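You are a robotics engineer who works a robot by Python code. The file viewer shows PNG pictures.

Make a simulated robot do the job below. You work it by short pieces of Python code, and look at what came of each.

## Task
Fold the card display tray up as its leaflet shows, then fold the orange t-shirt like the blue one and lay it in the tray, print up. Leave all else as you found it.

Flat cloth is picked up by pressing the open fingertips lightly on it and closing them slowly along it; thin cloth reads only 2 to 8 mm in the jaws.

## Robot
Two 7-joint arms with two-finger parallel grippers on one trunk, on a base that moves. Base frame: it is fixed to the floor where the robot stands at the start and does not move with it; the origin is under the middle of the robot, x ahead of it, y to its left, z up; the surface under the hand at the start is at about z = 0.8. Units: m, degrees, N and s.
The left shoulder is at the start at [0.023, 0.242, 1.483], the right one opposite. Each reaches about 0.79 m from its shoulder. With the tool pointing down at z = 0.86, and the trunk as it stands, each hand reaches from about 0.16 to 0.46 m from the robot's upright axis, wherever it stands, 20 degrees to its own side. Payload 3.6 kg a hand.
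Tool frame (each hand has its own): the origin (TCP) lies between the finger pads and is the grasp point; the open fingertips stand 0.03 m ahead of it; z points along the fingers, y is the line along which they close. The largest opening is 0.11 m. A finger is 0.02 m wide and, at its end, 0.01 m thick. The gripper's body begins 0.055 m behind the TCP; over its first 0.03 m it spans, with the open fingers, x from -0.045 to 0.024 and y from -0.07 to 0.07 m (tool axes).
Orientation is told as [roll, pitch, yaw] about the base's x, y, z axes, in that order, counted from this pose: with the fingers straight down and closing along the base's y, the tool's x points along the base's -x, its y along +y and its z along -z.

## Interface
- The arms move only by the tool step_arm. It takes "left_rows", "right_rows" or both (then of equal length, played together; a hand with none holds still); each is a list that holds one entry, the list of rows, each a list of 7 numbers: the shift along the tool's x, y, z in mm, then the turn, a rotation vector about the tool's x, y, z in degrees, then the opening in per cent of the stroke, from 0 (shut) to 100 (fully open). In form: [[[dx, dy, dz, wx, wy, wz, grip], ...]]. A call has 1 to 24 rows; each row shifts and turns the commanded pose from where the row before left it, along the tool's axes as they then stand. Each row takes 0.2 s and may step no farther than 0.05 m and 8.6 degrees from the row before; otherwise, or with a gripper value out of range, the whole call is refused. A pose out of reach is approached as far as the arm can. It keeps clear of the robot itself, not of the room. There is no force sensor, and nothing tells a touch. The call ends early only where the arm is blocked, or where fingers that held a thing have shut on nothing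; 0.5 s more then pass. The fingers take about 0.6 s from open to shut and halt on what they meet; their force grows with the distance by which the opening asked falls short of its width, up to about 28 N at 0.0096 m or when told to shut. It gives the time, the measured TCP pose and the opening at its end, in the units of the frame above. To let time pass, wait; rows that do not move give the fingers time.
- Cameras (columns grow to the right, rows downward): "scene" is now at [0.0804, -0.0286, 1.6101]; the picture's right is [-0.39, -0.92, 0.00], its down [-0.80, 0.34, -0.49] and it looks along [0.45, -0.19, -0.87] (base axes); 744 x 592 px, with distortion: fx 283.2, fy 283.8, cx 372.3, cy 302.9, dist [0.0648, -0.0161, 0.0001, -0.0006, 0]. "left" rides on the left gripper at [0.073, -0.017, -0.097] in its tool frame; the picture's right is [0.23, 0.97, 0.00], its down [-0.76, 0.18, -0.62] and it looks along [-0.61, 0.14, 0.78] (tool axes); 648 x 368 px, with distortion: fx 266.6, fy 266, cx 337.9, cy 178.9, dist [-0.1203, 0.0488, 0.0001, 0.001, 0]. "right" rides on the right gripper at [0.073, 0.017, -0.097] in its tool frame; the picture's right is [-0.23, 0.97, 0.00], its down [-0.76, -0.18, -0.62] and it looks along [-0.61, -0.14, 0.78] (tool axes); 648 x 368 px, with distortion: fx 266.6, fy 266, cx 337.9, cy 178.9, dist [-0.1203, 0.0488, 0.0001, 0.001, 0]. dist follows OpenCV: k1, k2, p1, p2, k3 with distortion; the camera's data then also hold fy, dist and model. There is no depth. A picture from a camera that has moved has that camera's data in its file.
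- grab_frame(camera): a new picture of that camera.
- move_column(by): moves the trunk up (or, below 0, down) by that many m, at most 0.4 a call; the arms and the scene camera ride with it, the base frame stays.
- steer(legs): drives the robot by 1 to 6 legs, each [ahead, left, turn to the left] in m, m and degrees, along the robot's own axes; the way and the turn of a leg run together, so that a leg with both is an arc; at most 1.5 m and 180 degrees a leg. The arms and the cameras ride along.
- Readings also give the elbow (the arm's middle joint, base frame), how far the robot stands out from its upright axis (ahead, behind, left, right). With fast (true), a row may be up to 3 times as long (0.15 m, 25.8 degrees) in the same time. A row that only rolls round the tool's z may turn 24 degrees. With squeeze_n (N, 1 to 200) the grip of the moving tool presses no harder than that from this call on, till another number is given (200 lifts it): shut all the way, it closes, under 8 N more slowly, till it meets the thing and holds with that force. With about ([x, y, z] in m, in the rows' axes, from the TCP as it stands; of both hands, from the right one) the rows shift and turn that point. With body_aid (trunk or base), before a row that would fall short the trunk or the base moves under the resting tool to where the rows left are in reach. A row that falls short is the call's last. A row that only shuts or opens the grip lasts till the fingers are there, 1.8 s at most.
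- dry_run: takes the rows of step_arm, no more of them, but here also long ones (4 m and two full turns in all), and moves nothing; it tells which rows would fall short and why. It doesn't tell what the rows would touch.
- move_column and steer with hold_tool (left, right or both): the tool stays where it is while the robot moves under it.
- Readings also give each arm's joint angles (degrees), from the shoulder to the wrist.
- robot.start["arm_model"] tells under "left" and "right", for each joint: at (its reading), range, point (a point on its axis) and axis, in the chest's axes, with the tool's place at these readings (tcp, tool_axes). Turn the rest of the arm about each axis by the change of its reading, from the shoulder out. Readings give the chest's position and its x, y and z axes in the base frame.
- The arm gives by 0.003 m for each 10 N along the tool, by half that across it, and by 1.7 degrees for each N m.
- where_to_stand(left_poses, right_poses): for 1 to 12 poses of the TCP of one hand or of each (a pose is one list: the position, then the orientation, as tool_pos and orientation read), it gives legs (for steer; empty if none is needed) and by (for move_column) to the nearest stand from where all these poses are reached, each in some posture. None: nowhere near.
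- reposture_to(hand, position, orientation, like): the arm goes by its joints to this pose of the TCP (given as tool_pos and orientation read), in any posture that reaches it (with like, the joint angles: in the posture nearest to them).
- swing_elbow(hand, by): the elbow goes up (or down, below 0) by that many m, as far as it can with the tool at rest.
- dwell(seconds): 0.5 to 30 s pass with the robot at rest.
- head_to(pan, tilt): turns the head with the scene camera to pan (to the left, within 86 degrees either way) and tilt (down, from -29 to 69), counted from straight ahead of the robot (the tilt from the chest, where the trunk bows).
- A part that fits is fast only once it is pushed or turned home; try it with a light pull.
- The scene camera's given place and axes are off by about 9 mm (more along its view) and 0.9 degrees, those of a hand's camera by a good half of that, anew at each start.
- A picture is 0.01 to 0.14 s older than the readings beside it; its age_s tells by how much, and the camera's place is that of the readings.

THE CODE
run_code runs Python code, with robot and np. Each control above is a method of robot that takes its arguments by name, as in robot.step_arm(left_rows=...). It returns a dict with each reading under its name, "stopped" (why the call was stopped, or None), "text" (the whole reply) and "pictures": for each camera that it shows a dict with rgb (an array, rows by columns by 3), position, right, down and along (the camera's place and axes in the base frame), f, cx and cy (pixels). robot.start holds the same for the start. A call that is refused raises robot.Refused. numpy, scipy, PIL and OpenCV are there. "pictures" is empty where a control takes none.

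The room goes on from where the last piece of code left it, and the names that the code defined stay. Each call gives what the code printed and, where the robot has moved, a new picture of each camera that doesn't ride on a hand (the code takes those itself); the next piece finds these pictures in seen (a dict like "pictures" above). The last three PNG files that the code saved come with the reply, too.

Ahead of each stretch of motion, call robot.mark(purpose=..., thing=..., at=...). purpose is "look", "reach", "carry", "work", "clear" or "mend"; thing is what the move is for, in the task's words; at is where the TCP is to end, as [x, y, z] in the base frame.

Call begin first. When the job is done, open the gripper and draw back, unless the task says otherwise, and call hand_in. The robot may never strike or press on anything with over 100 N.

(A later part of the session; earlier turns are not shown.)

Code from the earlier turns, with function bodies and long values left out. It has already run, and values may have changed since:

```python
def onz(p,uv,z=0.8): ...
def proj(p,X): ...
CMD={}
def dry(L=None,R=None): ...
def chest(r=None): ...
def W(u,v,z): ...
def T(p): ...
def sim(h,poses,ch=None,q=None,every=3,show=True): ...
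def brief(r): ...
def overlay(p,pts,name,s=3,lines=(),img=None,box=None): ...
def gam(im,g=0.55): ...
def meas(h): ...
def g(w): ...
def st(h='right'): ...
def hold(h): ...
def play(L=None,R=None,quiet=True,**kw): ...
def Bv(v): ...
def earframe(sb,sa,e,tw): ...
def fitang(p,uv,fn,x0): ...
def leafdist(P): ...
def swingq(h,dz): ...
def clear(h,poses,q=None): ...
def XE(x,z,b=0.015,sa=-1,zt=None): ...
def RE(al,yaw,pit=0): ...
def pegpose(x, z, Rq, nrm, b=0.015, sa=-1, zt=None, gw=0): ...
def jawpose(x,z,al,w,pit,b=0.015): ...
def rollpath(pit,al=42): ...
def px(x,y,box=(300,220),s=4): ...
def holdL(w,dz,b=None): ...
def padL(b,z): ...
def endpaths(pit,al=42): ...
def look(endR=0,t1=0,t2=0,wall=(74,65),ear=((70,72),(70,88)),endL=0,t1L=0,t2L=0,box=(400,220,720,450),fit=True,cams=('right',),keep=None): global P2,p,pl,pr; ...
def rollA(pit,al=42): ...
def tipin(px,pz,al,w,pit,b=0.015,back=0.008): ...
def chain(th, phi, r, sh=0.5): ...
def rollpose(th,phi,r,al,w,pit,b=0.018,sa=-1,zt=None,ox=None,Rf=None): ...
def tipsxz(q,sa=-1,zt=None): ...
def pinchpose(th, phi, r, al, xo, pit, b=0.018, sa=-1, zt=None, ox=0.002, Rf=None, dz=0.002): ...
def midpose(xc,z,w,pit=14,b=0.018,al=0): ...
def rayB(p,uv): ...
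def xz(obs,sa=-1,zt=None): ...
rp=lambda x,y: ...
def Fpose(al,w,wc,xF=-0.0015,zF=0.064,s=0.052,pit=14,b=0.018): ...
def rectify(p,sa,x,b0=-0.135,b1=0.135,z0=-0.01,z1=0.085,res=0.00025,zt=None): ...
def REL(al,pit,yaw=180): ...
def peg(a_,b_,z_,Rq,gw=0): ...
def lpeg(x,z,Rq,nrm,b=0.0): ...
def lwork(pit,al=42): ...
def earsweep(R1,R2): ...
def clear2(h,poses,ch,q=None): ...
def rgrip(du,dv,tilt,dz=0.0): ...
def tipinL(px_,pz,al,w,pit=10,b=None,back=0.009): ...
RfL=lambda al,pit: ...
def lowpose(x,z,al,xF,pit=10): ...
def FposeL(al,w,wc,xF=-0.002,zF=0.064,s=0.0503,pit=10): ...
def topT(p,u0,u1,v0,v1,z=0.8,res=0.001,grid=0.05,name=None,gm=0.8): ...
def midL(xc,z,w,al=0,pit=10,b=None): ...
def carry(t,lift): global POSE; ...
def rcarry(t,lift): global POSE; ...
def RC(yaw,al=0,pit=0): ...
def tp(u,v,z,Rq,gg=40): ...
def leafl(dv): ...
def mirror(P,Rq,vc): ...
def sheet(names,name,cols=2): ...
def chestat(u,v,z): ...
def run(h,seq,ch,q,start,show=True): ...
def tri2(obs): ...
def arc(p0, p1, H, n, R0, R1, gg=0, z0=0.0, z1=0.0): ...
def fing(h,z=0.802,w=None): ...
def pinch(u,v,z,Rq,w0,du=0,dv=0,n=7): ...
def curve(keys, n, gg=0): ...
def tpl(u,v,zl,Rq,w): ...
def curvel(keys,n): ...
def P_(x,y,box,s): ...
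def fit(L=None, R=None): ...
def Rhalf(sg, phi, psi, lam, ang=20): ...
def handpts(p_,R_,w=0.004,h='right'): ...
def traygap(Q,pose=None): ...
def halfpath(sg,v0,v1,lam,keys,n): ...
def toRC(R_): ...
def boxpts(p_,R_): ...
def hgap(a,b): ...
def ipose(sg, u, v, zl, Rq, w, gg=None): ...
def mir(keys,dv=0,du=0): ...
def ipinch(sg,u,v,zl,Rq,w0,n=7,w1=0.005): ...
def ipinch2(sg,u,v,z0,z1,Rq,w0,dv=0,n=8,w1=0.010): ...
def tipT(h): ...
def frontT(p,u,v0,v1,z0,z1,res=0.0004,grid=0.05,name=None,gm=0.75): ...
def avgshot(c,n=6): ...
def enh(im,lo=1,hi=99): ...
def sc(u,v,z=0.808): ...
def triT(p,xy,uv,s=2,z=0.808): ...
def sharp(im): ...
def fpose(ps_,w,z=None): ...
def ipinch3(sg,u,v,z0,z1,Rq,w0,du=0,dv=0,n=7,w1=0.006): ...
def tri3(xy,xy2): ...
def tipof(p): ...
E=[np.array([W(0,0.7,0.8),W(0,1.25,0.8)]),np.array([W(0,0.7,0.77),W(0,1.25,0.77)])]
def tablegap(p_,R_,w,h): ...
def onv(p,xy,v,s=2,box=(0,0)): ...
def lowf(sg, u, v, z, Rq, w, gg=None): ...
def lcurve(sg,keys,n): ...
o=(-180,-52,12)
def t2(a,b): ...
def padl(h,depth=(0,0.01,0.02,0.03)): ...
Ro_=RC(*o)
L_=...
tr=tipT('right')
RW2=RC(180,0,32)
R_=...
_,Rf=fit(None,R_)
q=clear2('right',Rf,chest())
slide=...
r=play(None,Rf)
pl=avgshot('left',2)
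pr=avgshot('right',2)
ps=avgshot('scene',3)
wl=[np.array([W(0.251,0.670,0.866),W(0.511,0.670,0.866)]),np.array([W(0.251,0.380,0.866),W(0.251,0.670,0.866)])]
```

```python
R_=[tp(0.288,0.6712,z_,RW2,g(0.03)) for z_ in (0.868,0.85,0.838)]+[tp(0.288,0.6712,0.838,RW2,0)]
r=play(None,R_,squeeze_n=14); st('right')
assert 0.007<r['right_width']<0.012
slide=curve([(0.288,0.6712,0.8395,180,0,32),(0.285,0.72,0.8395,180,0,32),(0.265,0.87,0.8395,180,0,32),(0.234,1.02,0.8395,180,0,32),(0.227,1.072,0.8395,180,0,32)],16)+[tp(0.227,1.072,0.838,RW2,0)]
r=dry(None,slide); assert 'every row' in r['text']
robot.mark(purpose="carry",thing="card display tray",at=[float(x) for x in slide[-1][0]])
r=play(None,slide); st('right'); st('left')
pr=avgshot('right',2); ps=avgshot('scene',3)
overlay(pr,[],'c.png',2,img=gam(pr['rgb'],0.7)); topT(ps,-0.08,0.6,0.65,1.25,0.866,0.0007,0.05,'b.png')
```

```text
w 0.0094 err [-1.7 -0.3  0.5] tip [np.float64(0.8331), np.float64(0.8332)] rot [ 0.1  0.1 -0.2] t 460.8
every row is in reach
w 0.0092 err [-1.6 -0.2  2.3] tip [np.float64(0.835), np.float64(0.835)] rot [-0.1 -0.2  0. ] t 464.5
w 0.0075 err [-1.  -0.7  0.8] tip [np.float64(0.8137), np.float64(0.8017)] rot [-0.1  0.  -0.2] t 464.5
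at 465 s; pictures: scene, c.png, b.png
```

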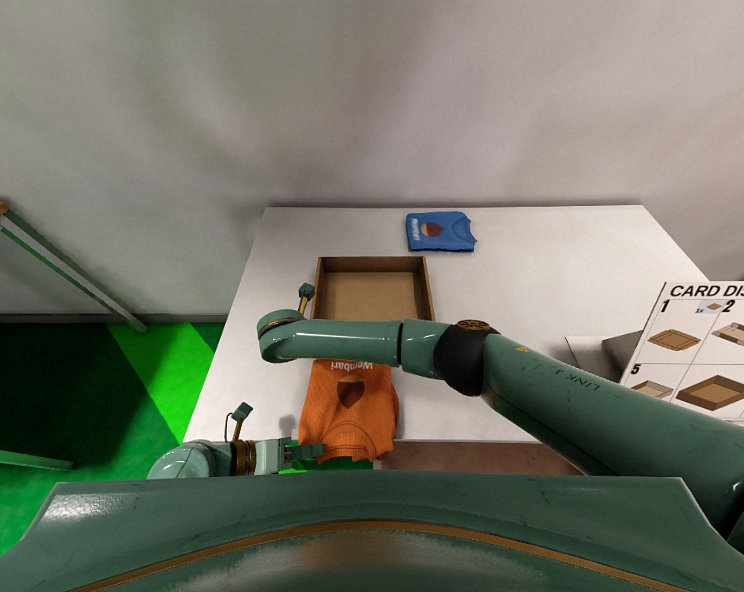

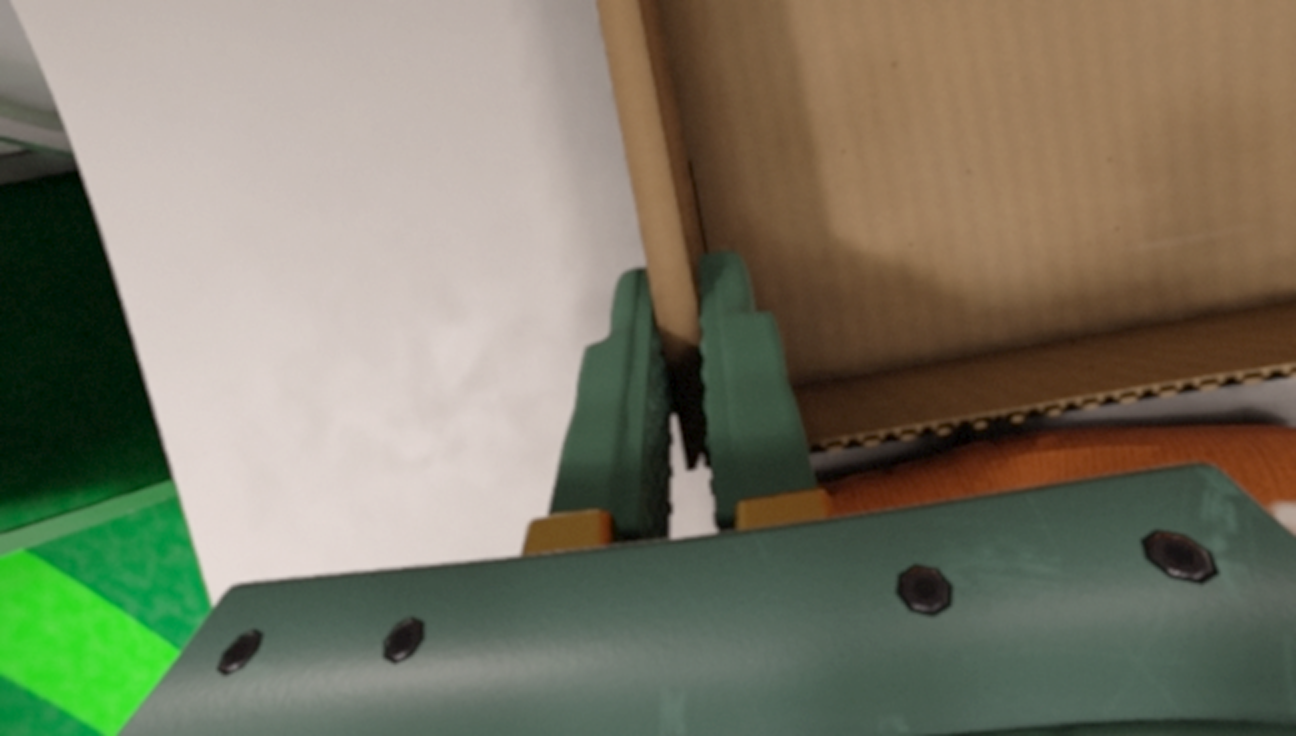

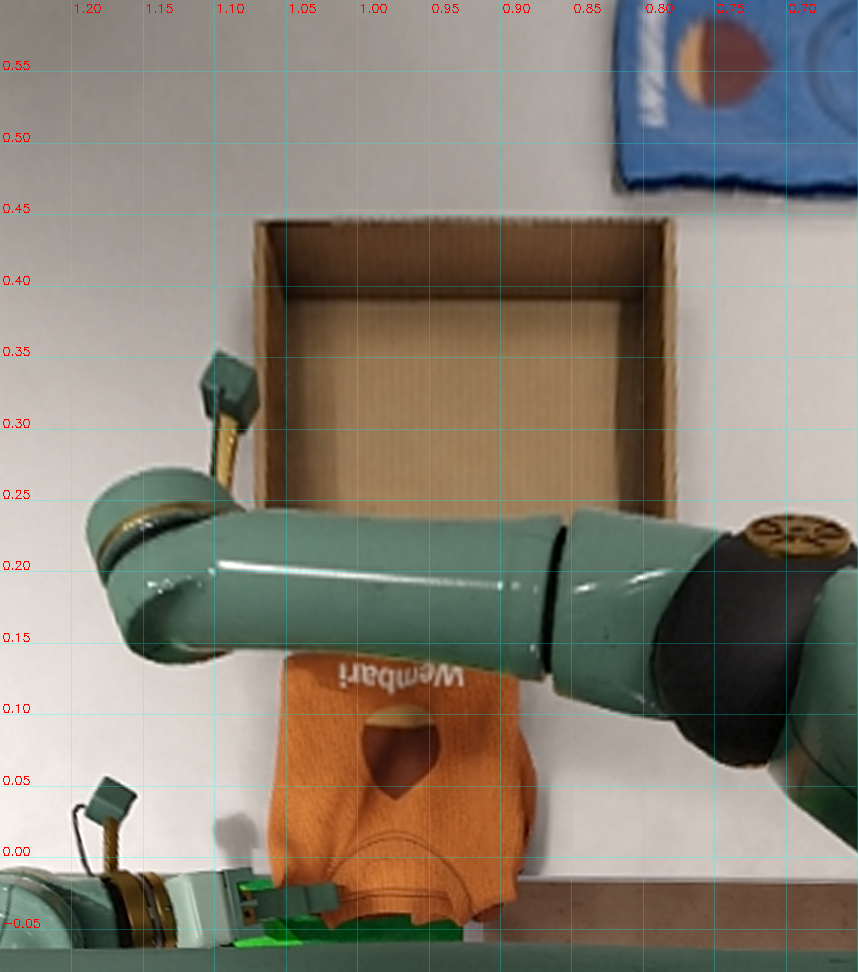

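```python
POSE=np.array([0.318,0.926,0.0])
orr=(180,52,12)
R_=[tp(0.227,1.072,0.838,RW2,g(0.03)),tp(0.222,1.072,0.86,RW2,g(0.03))]+curve([(0.222,1.072,0.86,180,0,32,0.03),(0.205,1.06,0.895,180,2,31,0.03),(0.13,0.96,0.91,180,15,24,0.04),(0.035,0.865,0.895,180,34,16,0.06),(-0.022,0.84,0.852,180,47,12,0.078),(-0.026,0.84,0.812,180,52,12,0.09)],15)
_,Rf=fit(None,R_); print(len(Rf),min(traygap(handpts(a[0],a[1])) for a in Rf),[tablegap(x[0],x[1],x[2]*0.0011,'right') for x in Rf[-8:]],min(hgap(x,hold('left')[0]) for x in Rf))
print([np.round(tipof(x),3).tolist() for x in Rf[:7]])
q=clear2('right',Rf,chest()); r=dry(None,Rf); assert 'every row' in r['text']
assert min(tablegap(x[0],x[1],x[2]*0.0011,'right') for x in Rf)>0.006
robot.mark(purpose="reach",thing="orange t-shirt: right corner, all layers",at=[float(x) for x in Rf[-1][0]])
r=play(None,Rf,squeeze_n=200); st('right'); brief(r)
pr=avgshot('right',4); ps=avgshot('scene',3)
overlay(pr,[],'c.png',2,E[:1],img=gam(sharp(pr['rgb']),0.7)); topT(ps,-0.08,0.5,0.7,1.2,0.81,0.0006,0.05,'b.png')
```

```text
21 0.04590688682612571 [0.0813, 0.0693, 0.0535, 0.0362, 0.0185, 0.0104, 0.0117, 0.0122] 0.09913120784810323
[[0.227, 1.072, 0.838], [0.222, 1.072, 0.86], [0.22, 1.07, 0.874], [0.214, 1.066, 0.886], [0.205, 1.06, 0.895], [0.188, 1.038, 0.902], [0.174, 1.018, 0.905]]
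  leaflet dist 0.207 at elb [-0.01  0.53  1.08] ikerr 0.0000 last q [ 18.  58. -85. 117.   9. -10. -82.]
every row is in reach
w 0.0902 err [-2.1  0.4 -1.3] tip [np.float64(0.7678), np.float64(0.8451)] rot [ 0.1 -0.3  0. ] t 469.4
stopped: None t 469.4 chest [-0.201  0.928  1.292]
  left [-0.0261  1.0491  0.83  ] [  52.7    7.3 -170.6] w 0.0075 err mm [-0.9 -0.6  0.8] deg 0.2 elb [-0.34  1.24  1.03] q [ -32   14   -5  116   83  -74 -162]
  right [-0.0343  0.8173  0.8288] [-52.8   7.6 170.5] w 0.0902 err mm [-2.1  0.4 -1.3] deg 0.3 elb [-0.13  0.44  1.11] q [ 18  58 -86 117   3 -10 -76]
at 469 s; pictures: scene, c.png, b.png
```

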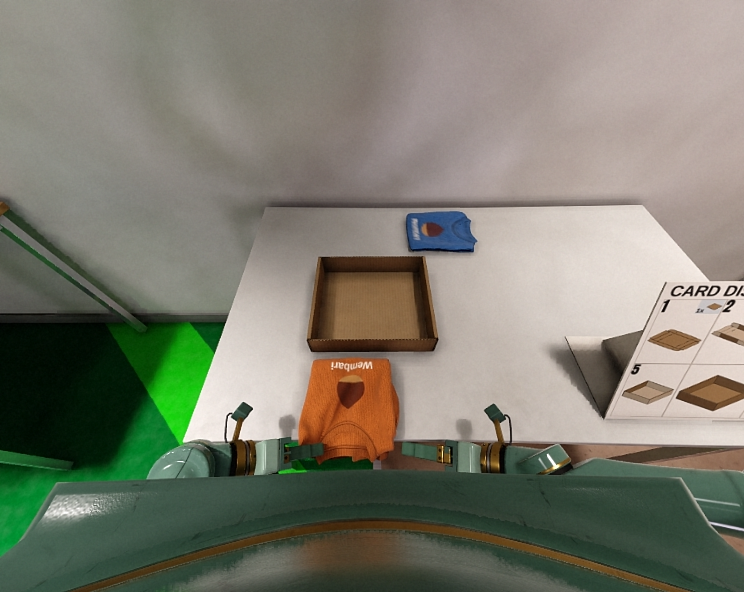

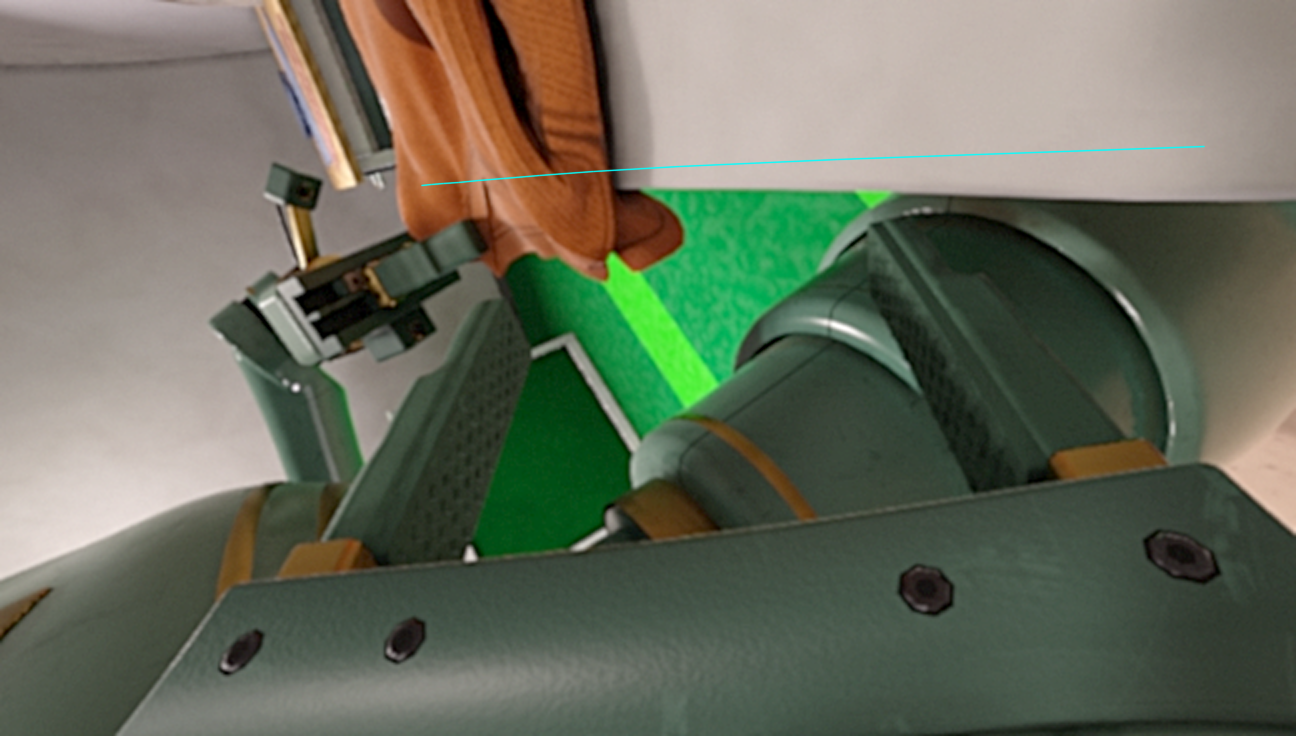

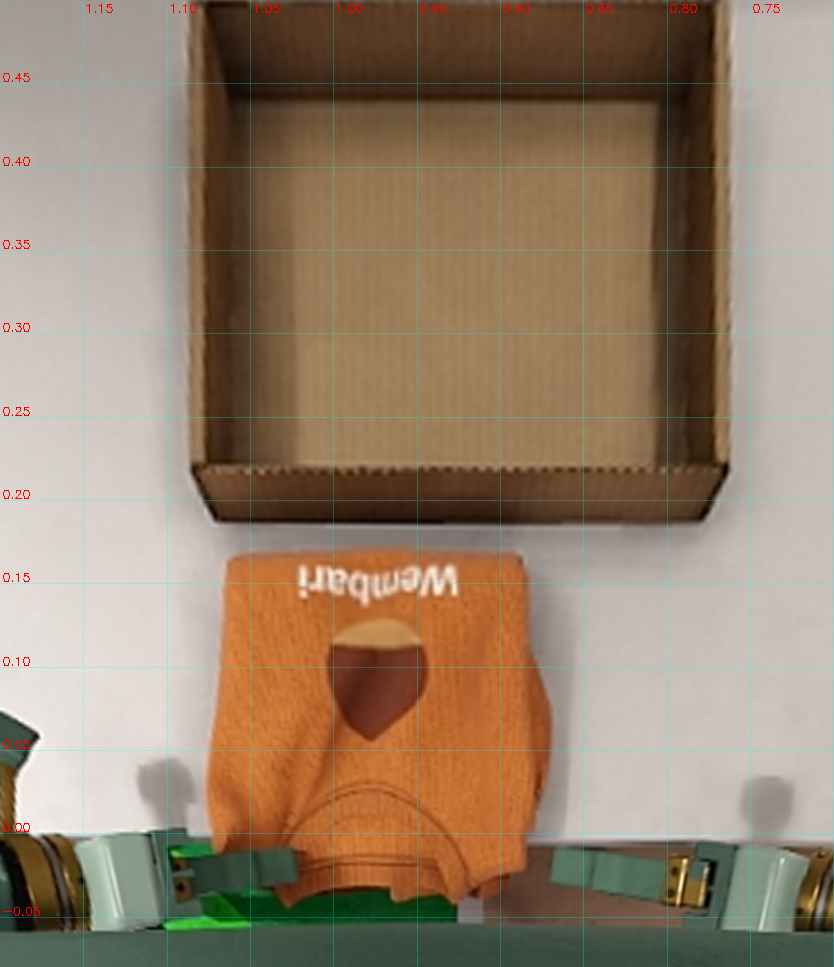

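```python
for xy in ((640,190),(760,191),(880,195),(1100,200)): print('edge',np.round(T(onz(pr,P_(*xy,(0,0),2),0.799)[0]),4))
topT(ps,-0.07,0.06,0.85,1.1,0.81,0.0002,0.05,'b.png',gm=0.55)
overlay(pr,[],'c.png',8,img=gam(sharp(pr['rgb']),0.6),box=(230,50,360,155))
for nm,xy in (('low',(683,235)),('low2',(640,271)),('low3',(650,193)),('shoulder',(606,255)),('tip',(606,278))):
    print(nm,[onv(pr,xy,v).tolist() for v in (0.885,0.90,0.915,0.93)])
```

```text
edge [-0.0066  0.874   0.799 ]
edge [-0.0065  0.8226  0.799 ]
edge [-0.0066  0.7921  0.799 ]
edge [-0.0062  0.7589  0.799 ]
low [[-0.027, 0.885, 0.7806], [-0.0312, 0.9, 0.771], [-0.0354, 0.915, 0.7614], [-0.0396, 0.93, 0.7517]]
low2 [[-0.0331, 0.885, 0.7999], [-0.0379, 0.9, 0.7922], [-0.0427, 0.915, 0.7845], [-0.0475, 0.93, 0.7768]]
low3 [[-0.0102, 0.885, 0.7895], [-0.0127, 0.9, 0.7807], [-0.0152, 0.915, 0.772], [-0.0177, 0.93, 0.7632]]
shoulder [[-0.024, 0.885, 0.8101], [-0.0279, 0.9, 0.8034], [-0.0318, 0.915, 0.7967], [-0.0357, 0.93, 0.79]]
tip [[-0.031, 0.885, 0.8122], [-0.0355, 0.9, 0.8057], [-0.0401, 0.915, 0.7992], [-0.0447, 0.93, 0.7928]]
at 469 s; pictures: b.png, c.png
```

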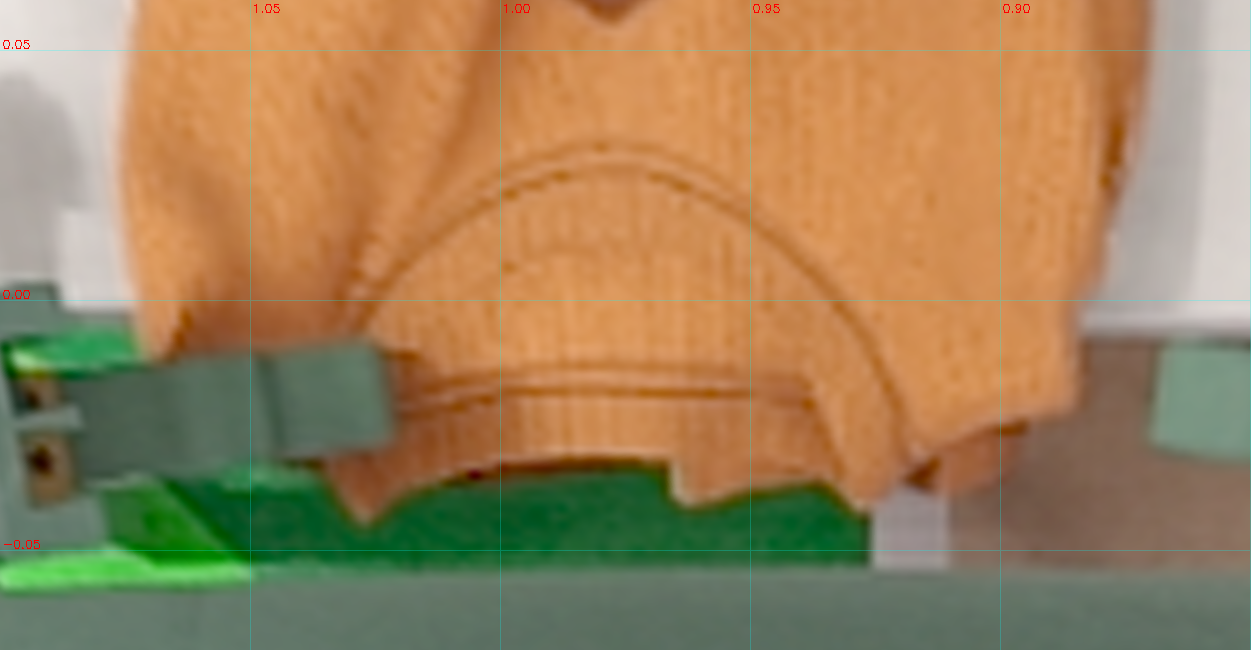

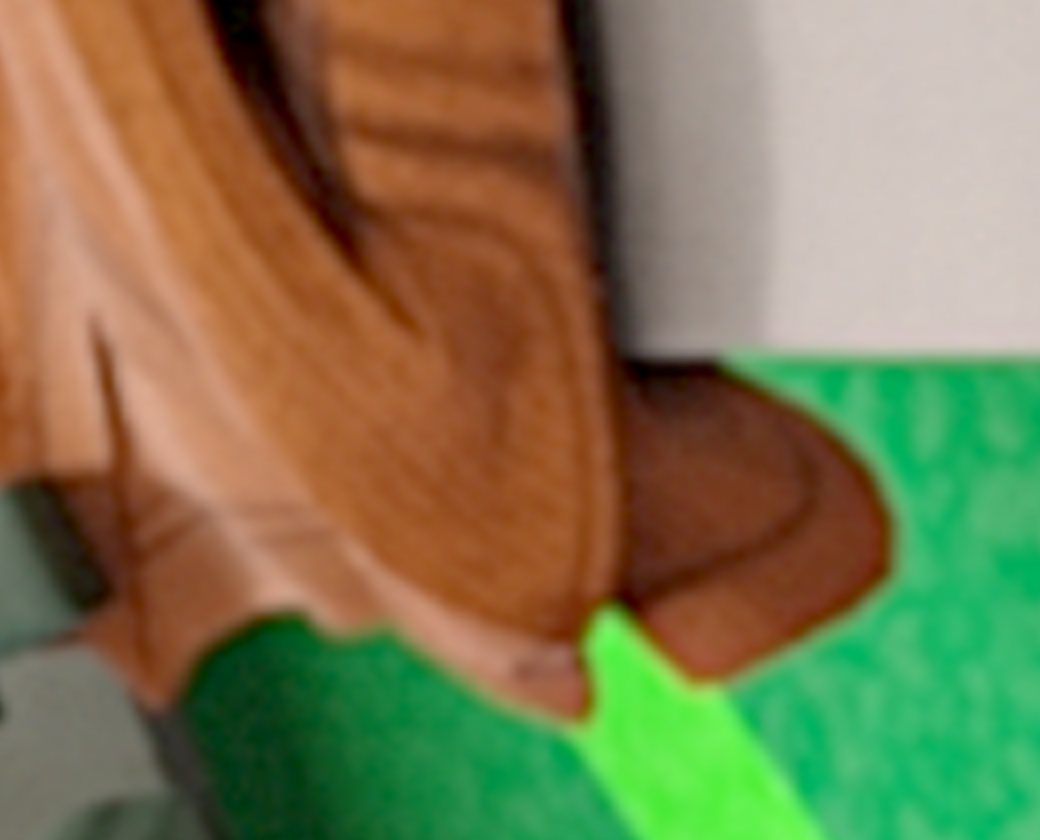

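```python
p0=T(CMD['right'][0]+CMD['right'][1]@[0,0.045,0.03]); print(p0)
R_=lcurve(-1,[(*p0,*orr,0.09),(-0.022,0.86,0.758,*orr,0.104),(-0.021,0.895,0.752,*orr,0.11),(-0.021,0.918,0.752,*orr,0.11)],7)
R2=lcurve(-1,[(-0.021,0.918,0.752,*orr,0.11),(-0.029,0.918,0.773,*orr,0.088),(-0.031,0.917,0.79,*orr,0.068),(-0.023,0.916,0.802,*orr,0.052)],8)
R_=[(x[0],x[1],min(100,x[2])) for x in R_+R2]
print([tablegap(x[0],x[1],x[2]*0.0011,'right') for x in R_], min(hgap(x,hold('left')[0]) for x in R_))
print([np.round(T(x[0]+x[1]@[0,-x[2]*0.00055,0.03]),3).tolist() for x in R_])
_,Rf=fit(None,R_); r=dry(None,Rf); assert 'every row' in r['text']
assert min(tablegap(x[0],x[1],x[2]*0.0011,'right') for x in Rf)>0.0065
r=play(None,Rf); st('right'); pl=avgshot('left',2); pr=avgshot('right',3); ps=avgshot('scene',3)
overlay(pr,[],'a.png',5,padl('right'),img=gam(sharp(pr['rgb']),0.55),box=(240,50,450,210)); topT(ps,-0.07,0.06,0.85,1.1,0.81,0.0002,0.05,'b.png',gm=0.55)
```

```text
[-0.026       0.81229523  0.77653952]
[0.01, 0.0085, 0.0078, 0.0073, 0.0072, 0.0072, 0.0072, 0.0111, 0.014, 0.0156, 0.0166, 0.0172, 0.0166, 0.0137, 0.0092] 0.10597773637903529
[[-0.024, 0.894, 0.843], [-0.022, 0.917, 0.84], [-0.022, 0.937, 0.839], [-0.021, 0.954, 0.839], [-0.021, 0.967, 0.839], [-0.021, 0.977, 0.839], [-0.021, 0.986, 0.839], [-0.025, 0.98, 0.84], [-0.028, 0.975, 0.842], [-0.029, 0.971, 0.843], [-0.03, 0.965, 0.843], [-0.031, 0.96, 0.844], [-0.03, 0.956, 0.844], [-0.027, 0.952, 0.843], [-0.023, 0.948, 0.843]]
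every row is in reach
w 0.0525 err [-1.8  0.  -1.2] tip [np.float64(0.7933), np.float64(0.8408)] rot [ 0.1 -0.2  0. ] t 472.9
at 473 s; pictures: scene, a.png, b.png
```

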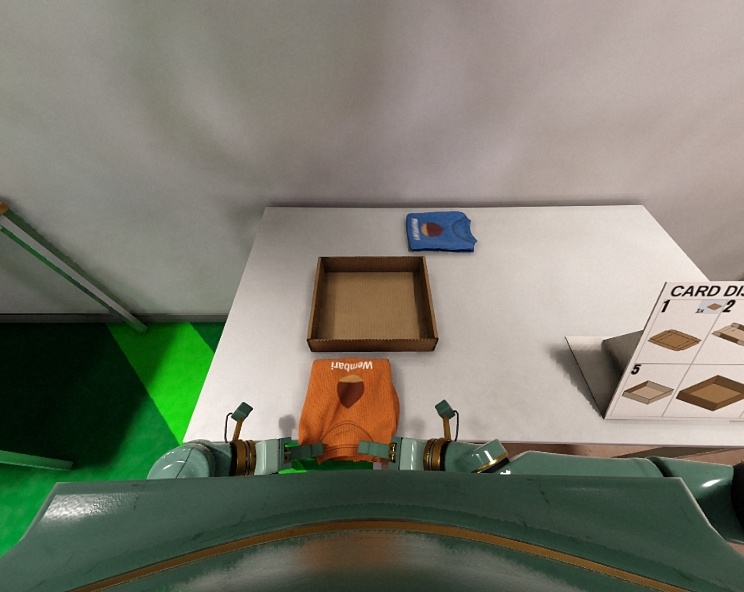

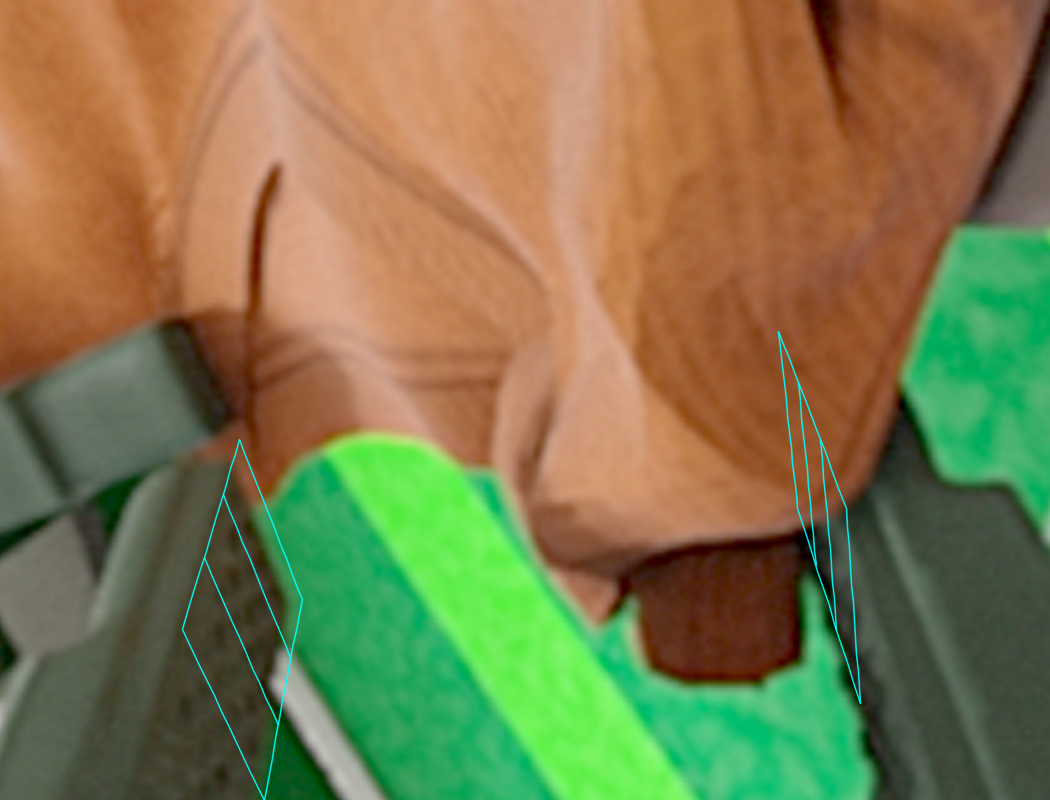

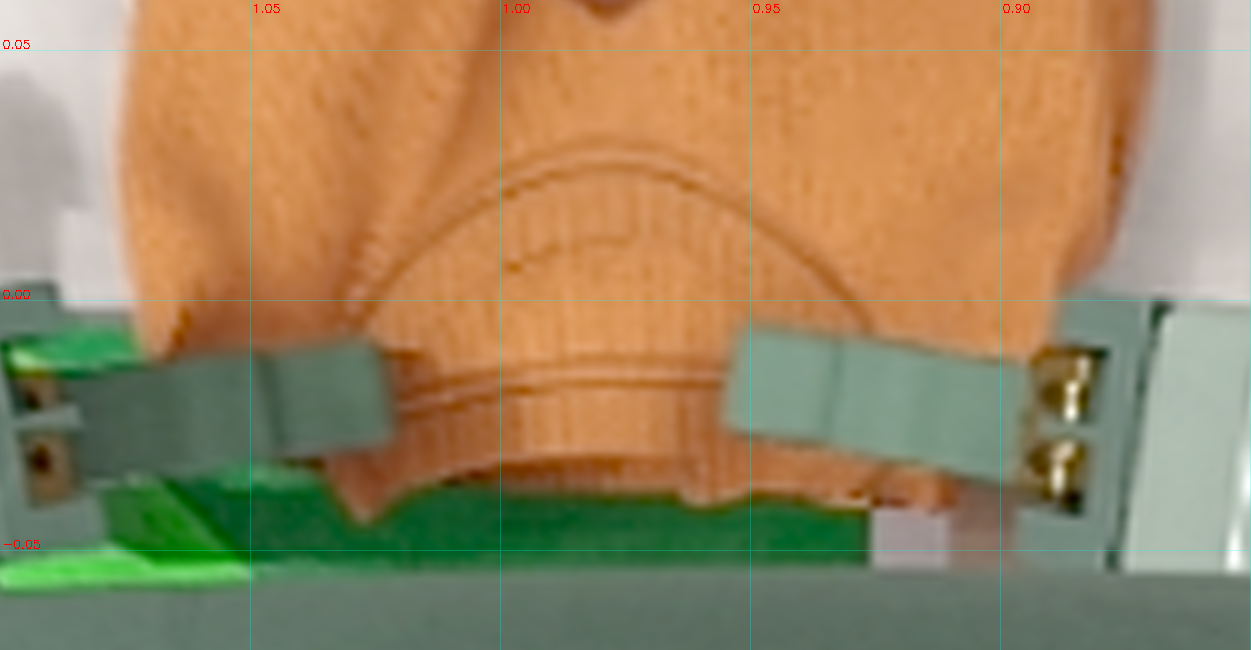

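```python
p_,R_m,w_=meas('right')
for xy,uv in (((802,660),(-0.041,0.909)),((765,685),(-0.041,0.909)),((645,670),(-0.042,0.912)),((805,545),(-0.03,0.905))):
    X=tri2([(pr,P_(*xy,(240,50),5)),sc(*uv,0.81)]); print(np.round(T(X),4),'tool',np.round(R_m.T@(X-p_),4),np.round(proj(pr,X)[0]-P_(*xy,(240,50),5),1))
overlay(pl,[],'a.png',4,img=gam(sharp(pl['rgb']),0.6),box=(200,20,470,220))
```

```text
[-0.0423  0.9081  0.8113] tool [-0.0146  0.0226  0.0139] [-1.9 -2.5]
[-0.0428  0.9083  0.8161] tool [-0.0145  0.0187  0.0111] [-1.8 -2.4]
[-0.042   0.9135  0.8238] tool [-0.0136  0.0095  0.0106] [2.3 3.3]
[-0.0305  0.9049  0.8115] tool [-0.0025  0.0245  0.0138] [-0.4 -0.6]
at 473 s; pictures: a.png
```

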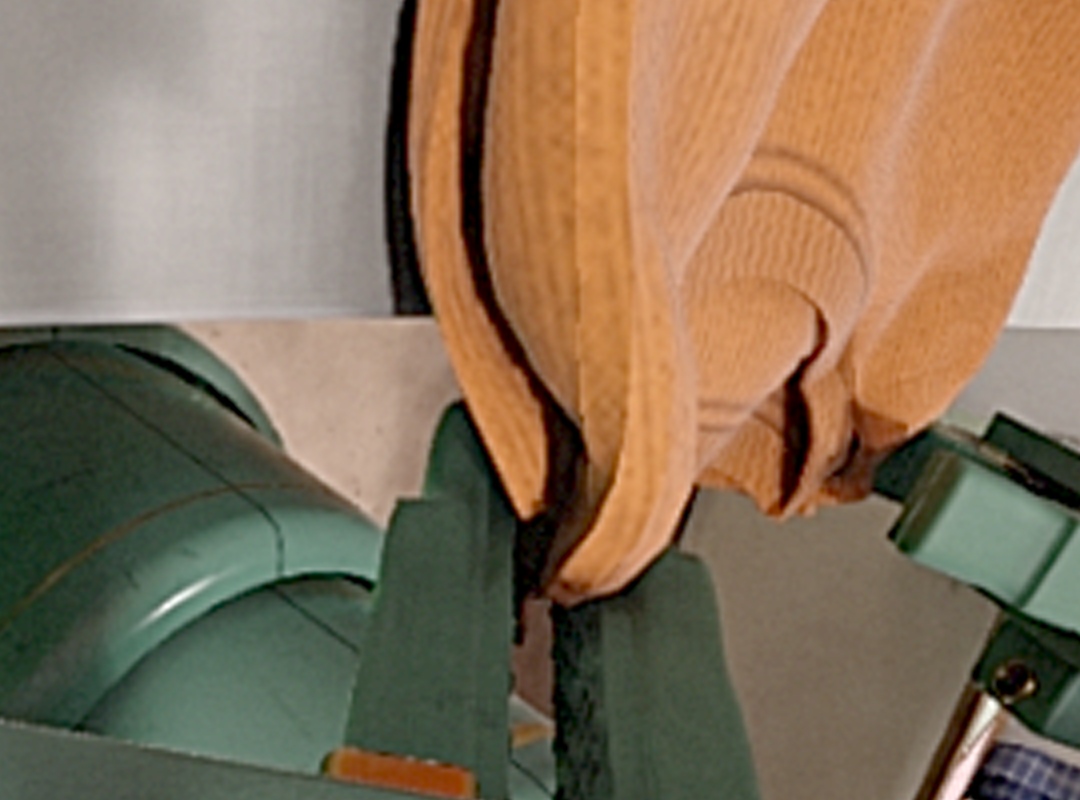

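```python
R_=lcurve(-1,[(-0.023,0.916,0.802,*orr,0.052),(-0.0225,0.915,0.813,180,52,11,0.05),(-0.012,0.915,0.8135,180,52,8,0.05)],5)
print([tablegap(x[0],x[1],x[2]*0.0011,'right') for x in R_])
assert min(tablegap(x[0],x[1],x[2]*0.0011,'right') for x in R_)>0.002
r=play(None,R_); st('right'); pr=avgshot('right',3); ps=avgshot('scene',3)
overlay(pr,[],'a.png',5,padl('right'),img=gam(sharp(pr['rgb']),0.55),box=(240,50,450,210)); topT(ps,-0.07,0.06,0.85,1.1,0.81,0.0002,0.05,'b.png',gm=0.55)
```

```text
[0.0091, 0.01, 0.0096, 0.0068, 0.0055]
w 0.0495 err [-2.4 -0.3 -0.4] tip [np.float64(0.8064), np.float64(0.8515)] rot [ 0.  -0.1 -0.1] t 474.4
at 474 s; pictures: scene, a.png, b.png
```

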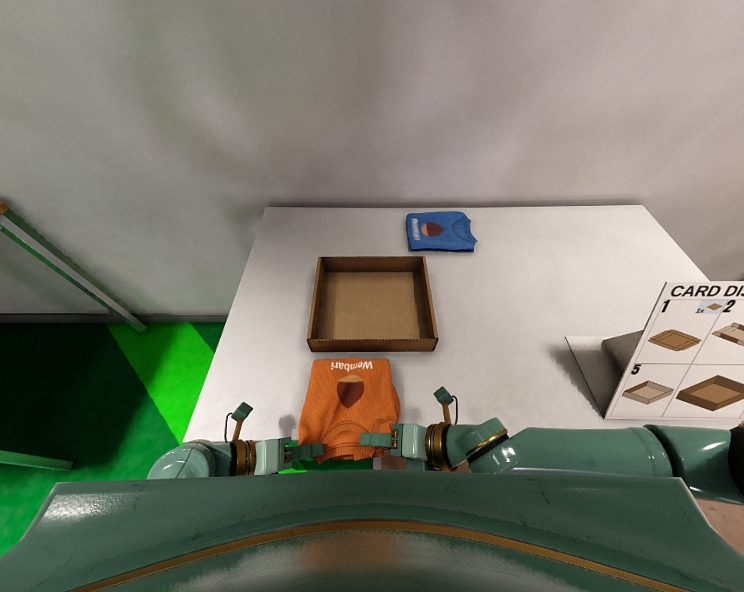

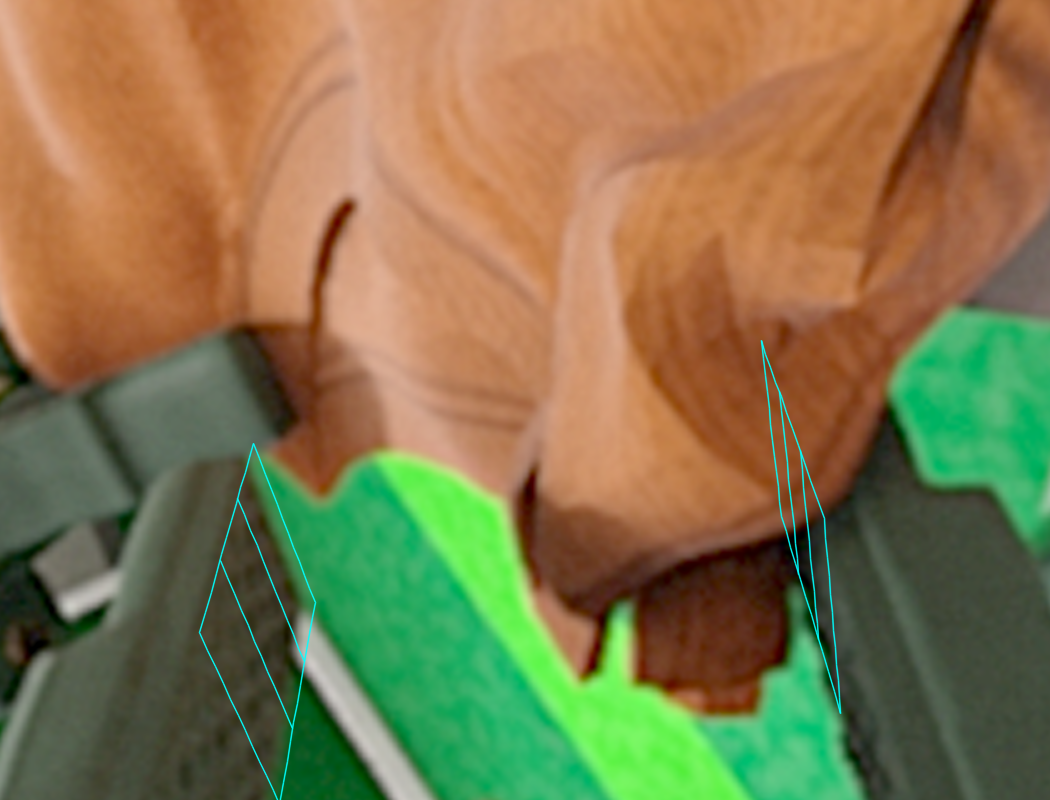

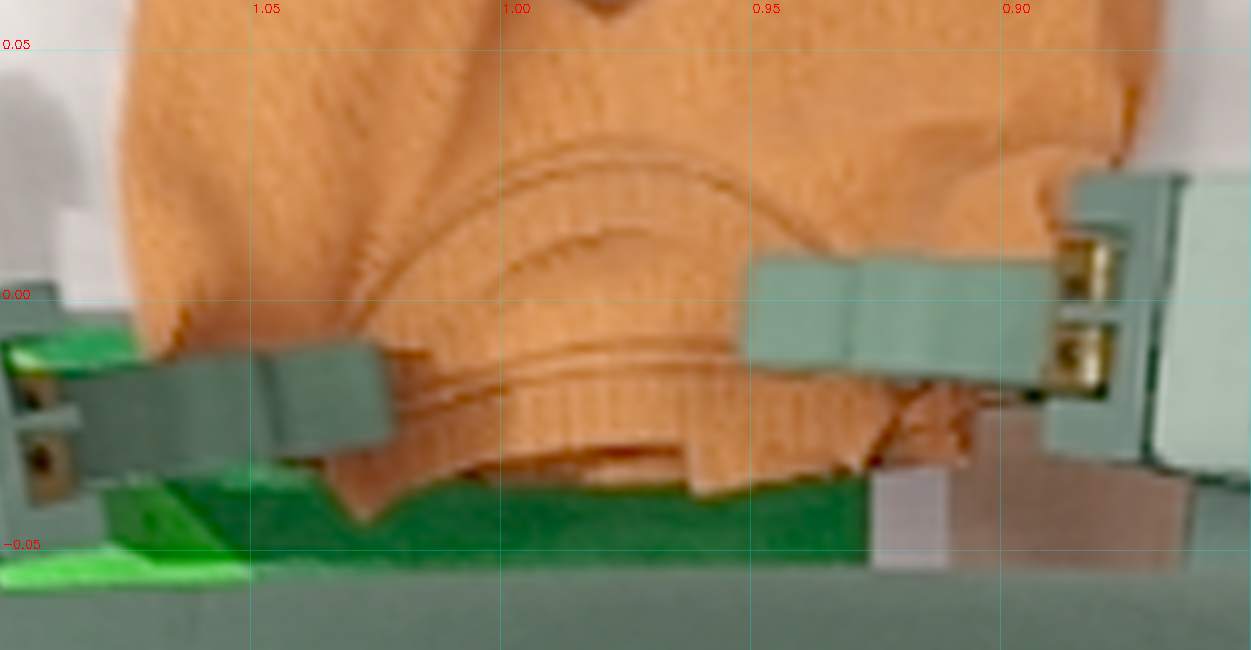

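```python
Rq_=RC(180,52,8)
R_=[lowf(-1,-0.012,0.915,0.8135,Rq_,max(w,0.008),g(w)) for i,w in enumerate((0.042,0.034,0.026,0.018,0.011,0.005,0,0))]
print([tablegap(x[0],x[1],max(0.008,x[2]*0.0011),'right') for x in R_])
r=play(None,R_); st('right'); pl=avgshot('left',2); pr=avgshot('right',3); ps=avgshot('scene',3)
overlay(pr,[],'a.png',4,img=gam(sharp(pr['rgb']),0.6),box=(210,10,480,220)); topT(ps,-0.08,0.3,0.75,1.2,0.81,0.0005,0.05,'b.png'); print(tipT('right'),tipT('left'))
```

```text
[0.0055, 0.0055, 0.0055, 0.0055, 0.0055, 0.0055, 0.0055, 0.0055]
w 0.007 err [-1.7  0.4 -1. ] tip [np.float64(0.806), np.float64(0.8175)] rot [ 0.   0.  -0.1] t 481.3
[-0.012       0.91746265  0.81665204] [-0.019       1.02653735  0.81115204]
at 481 s; pictures: scene, a.png, b.png
```

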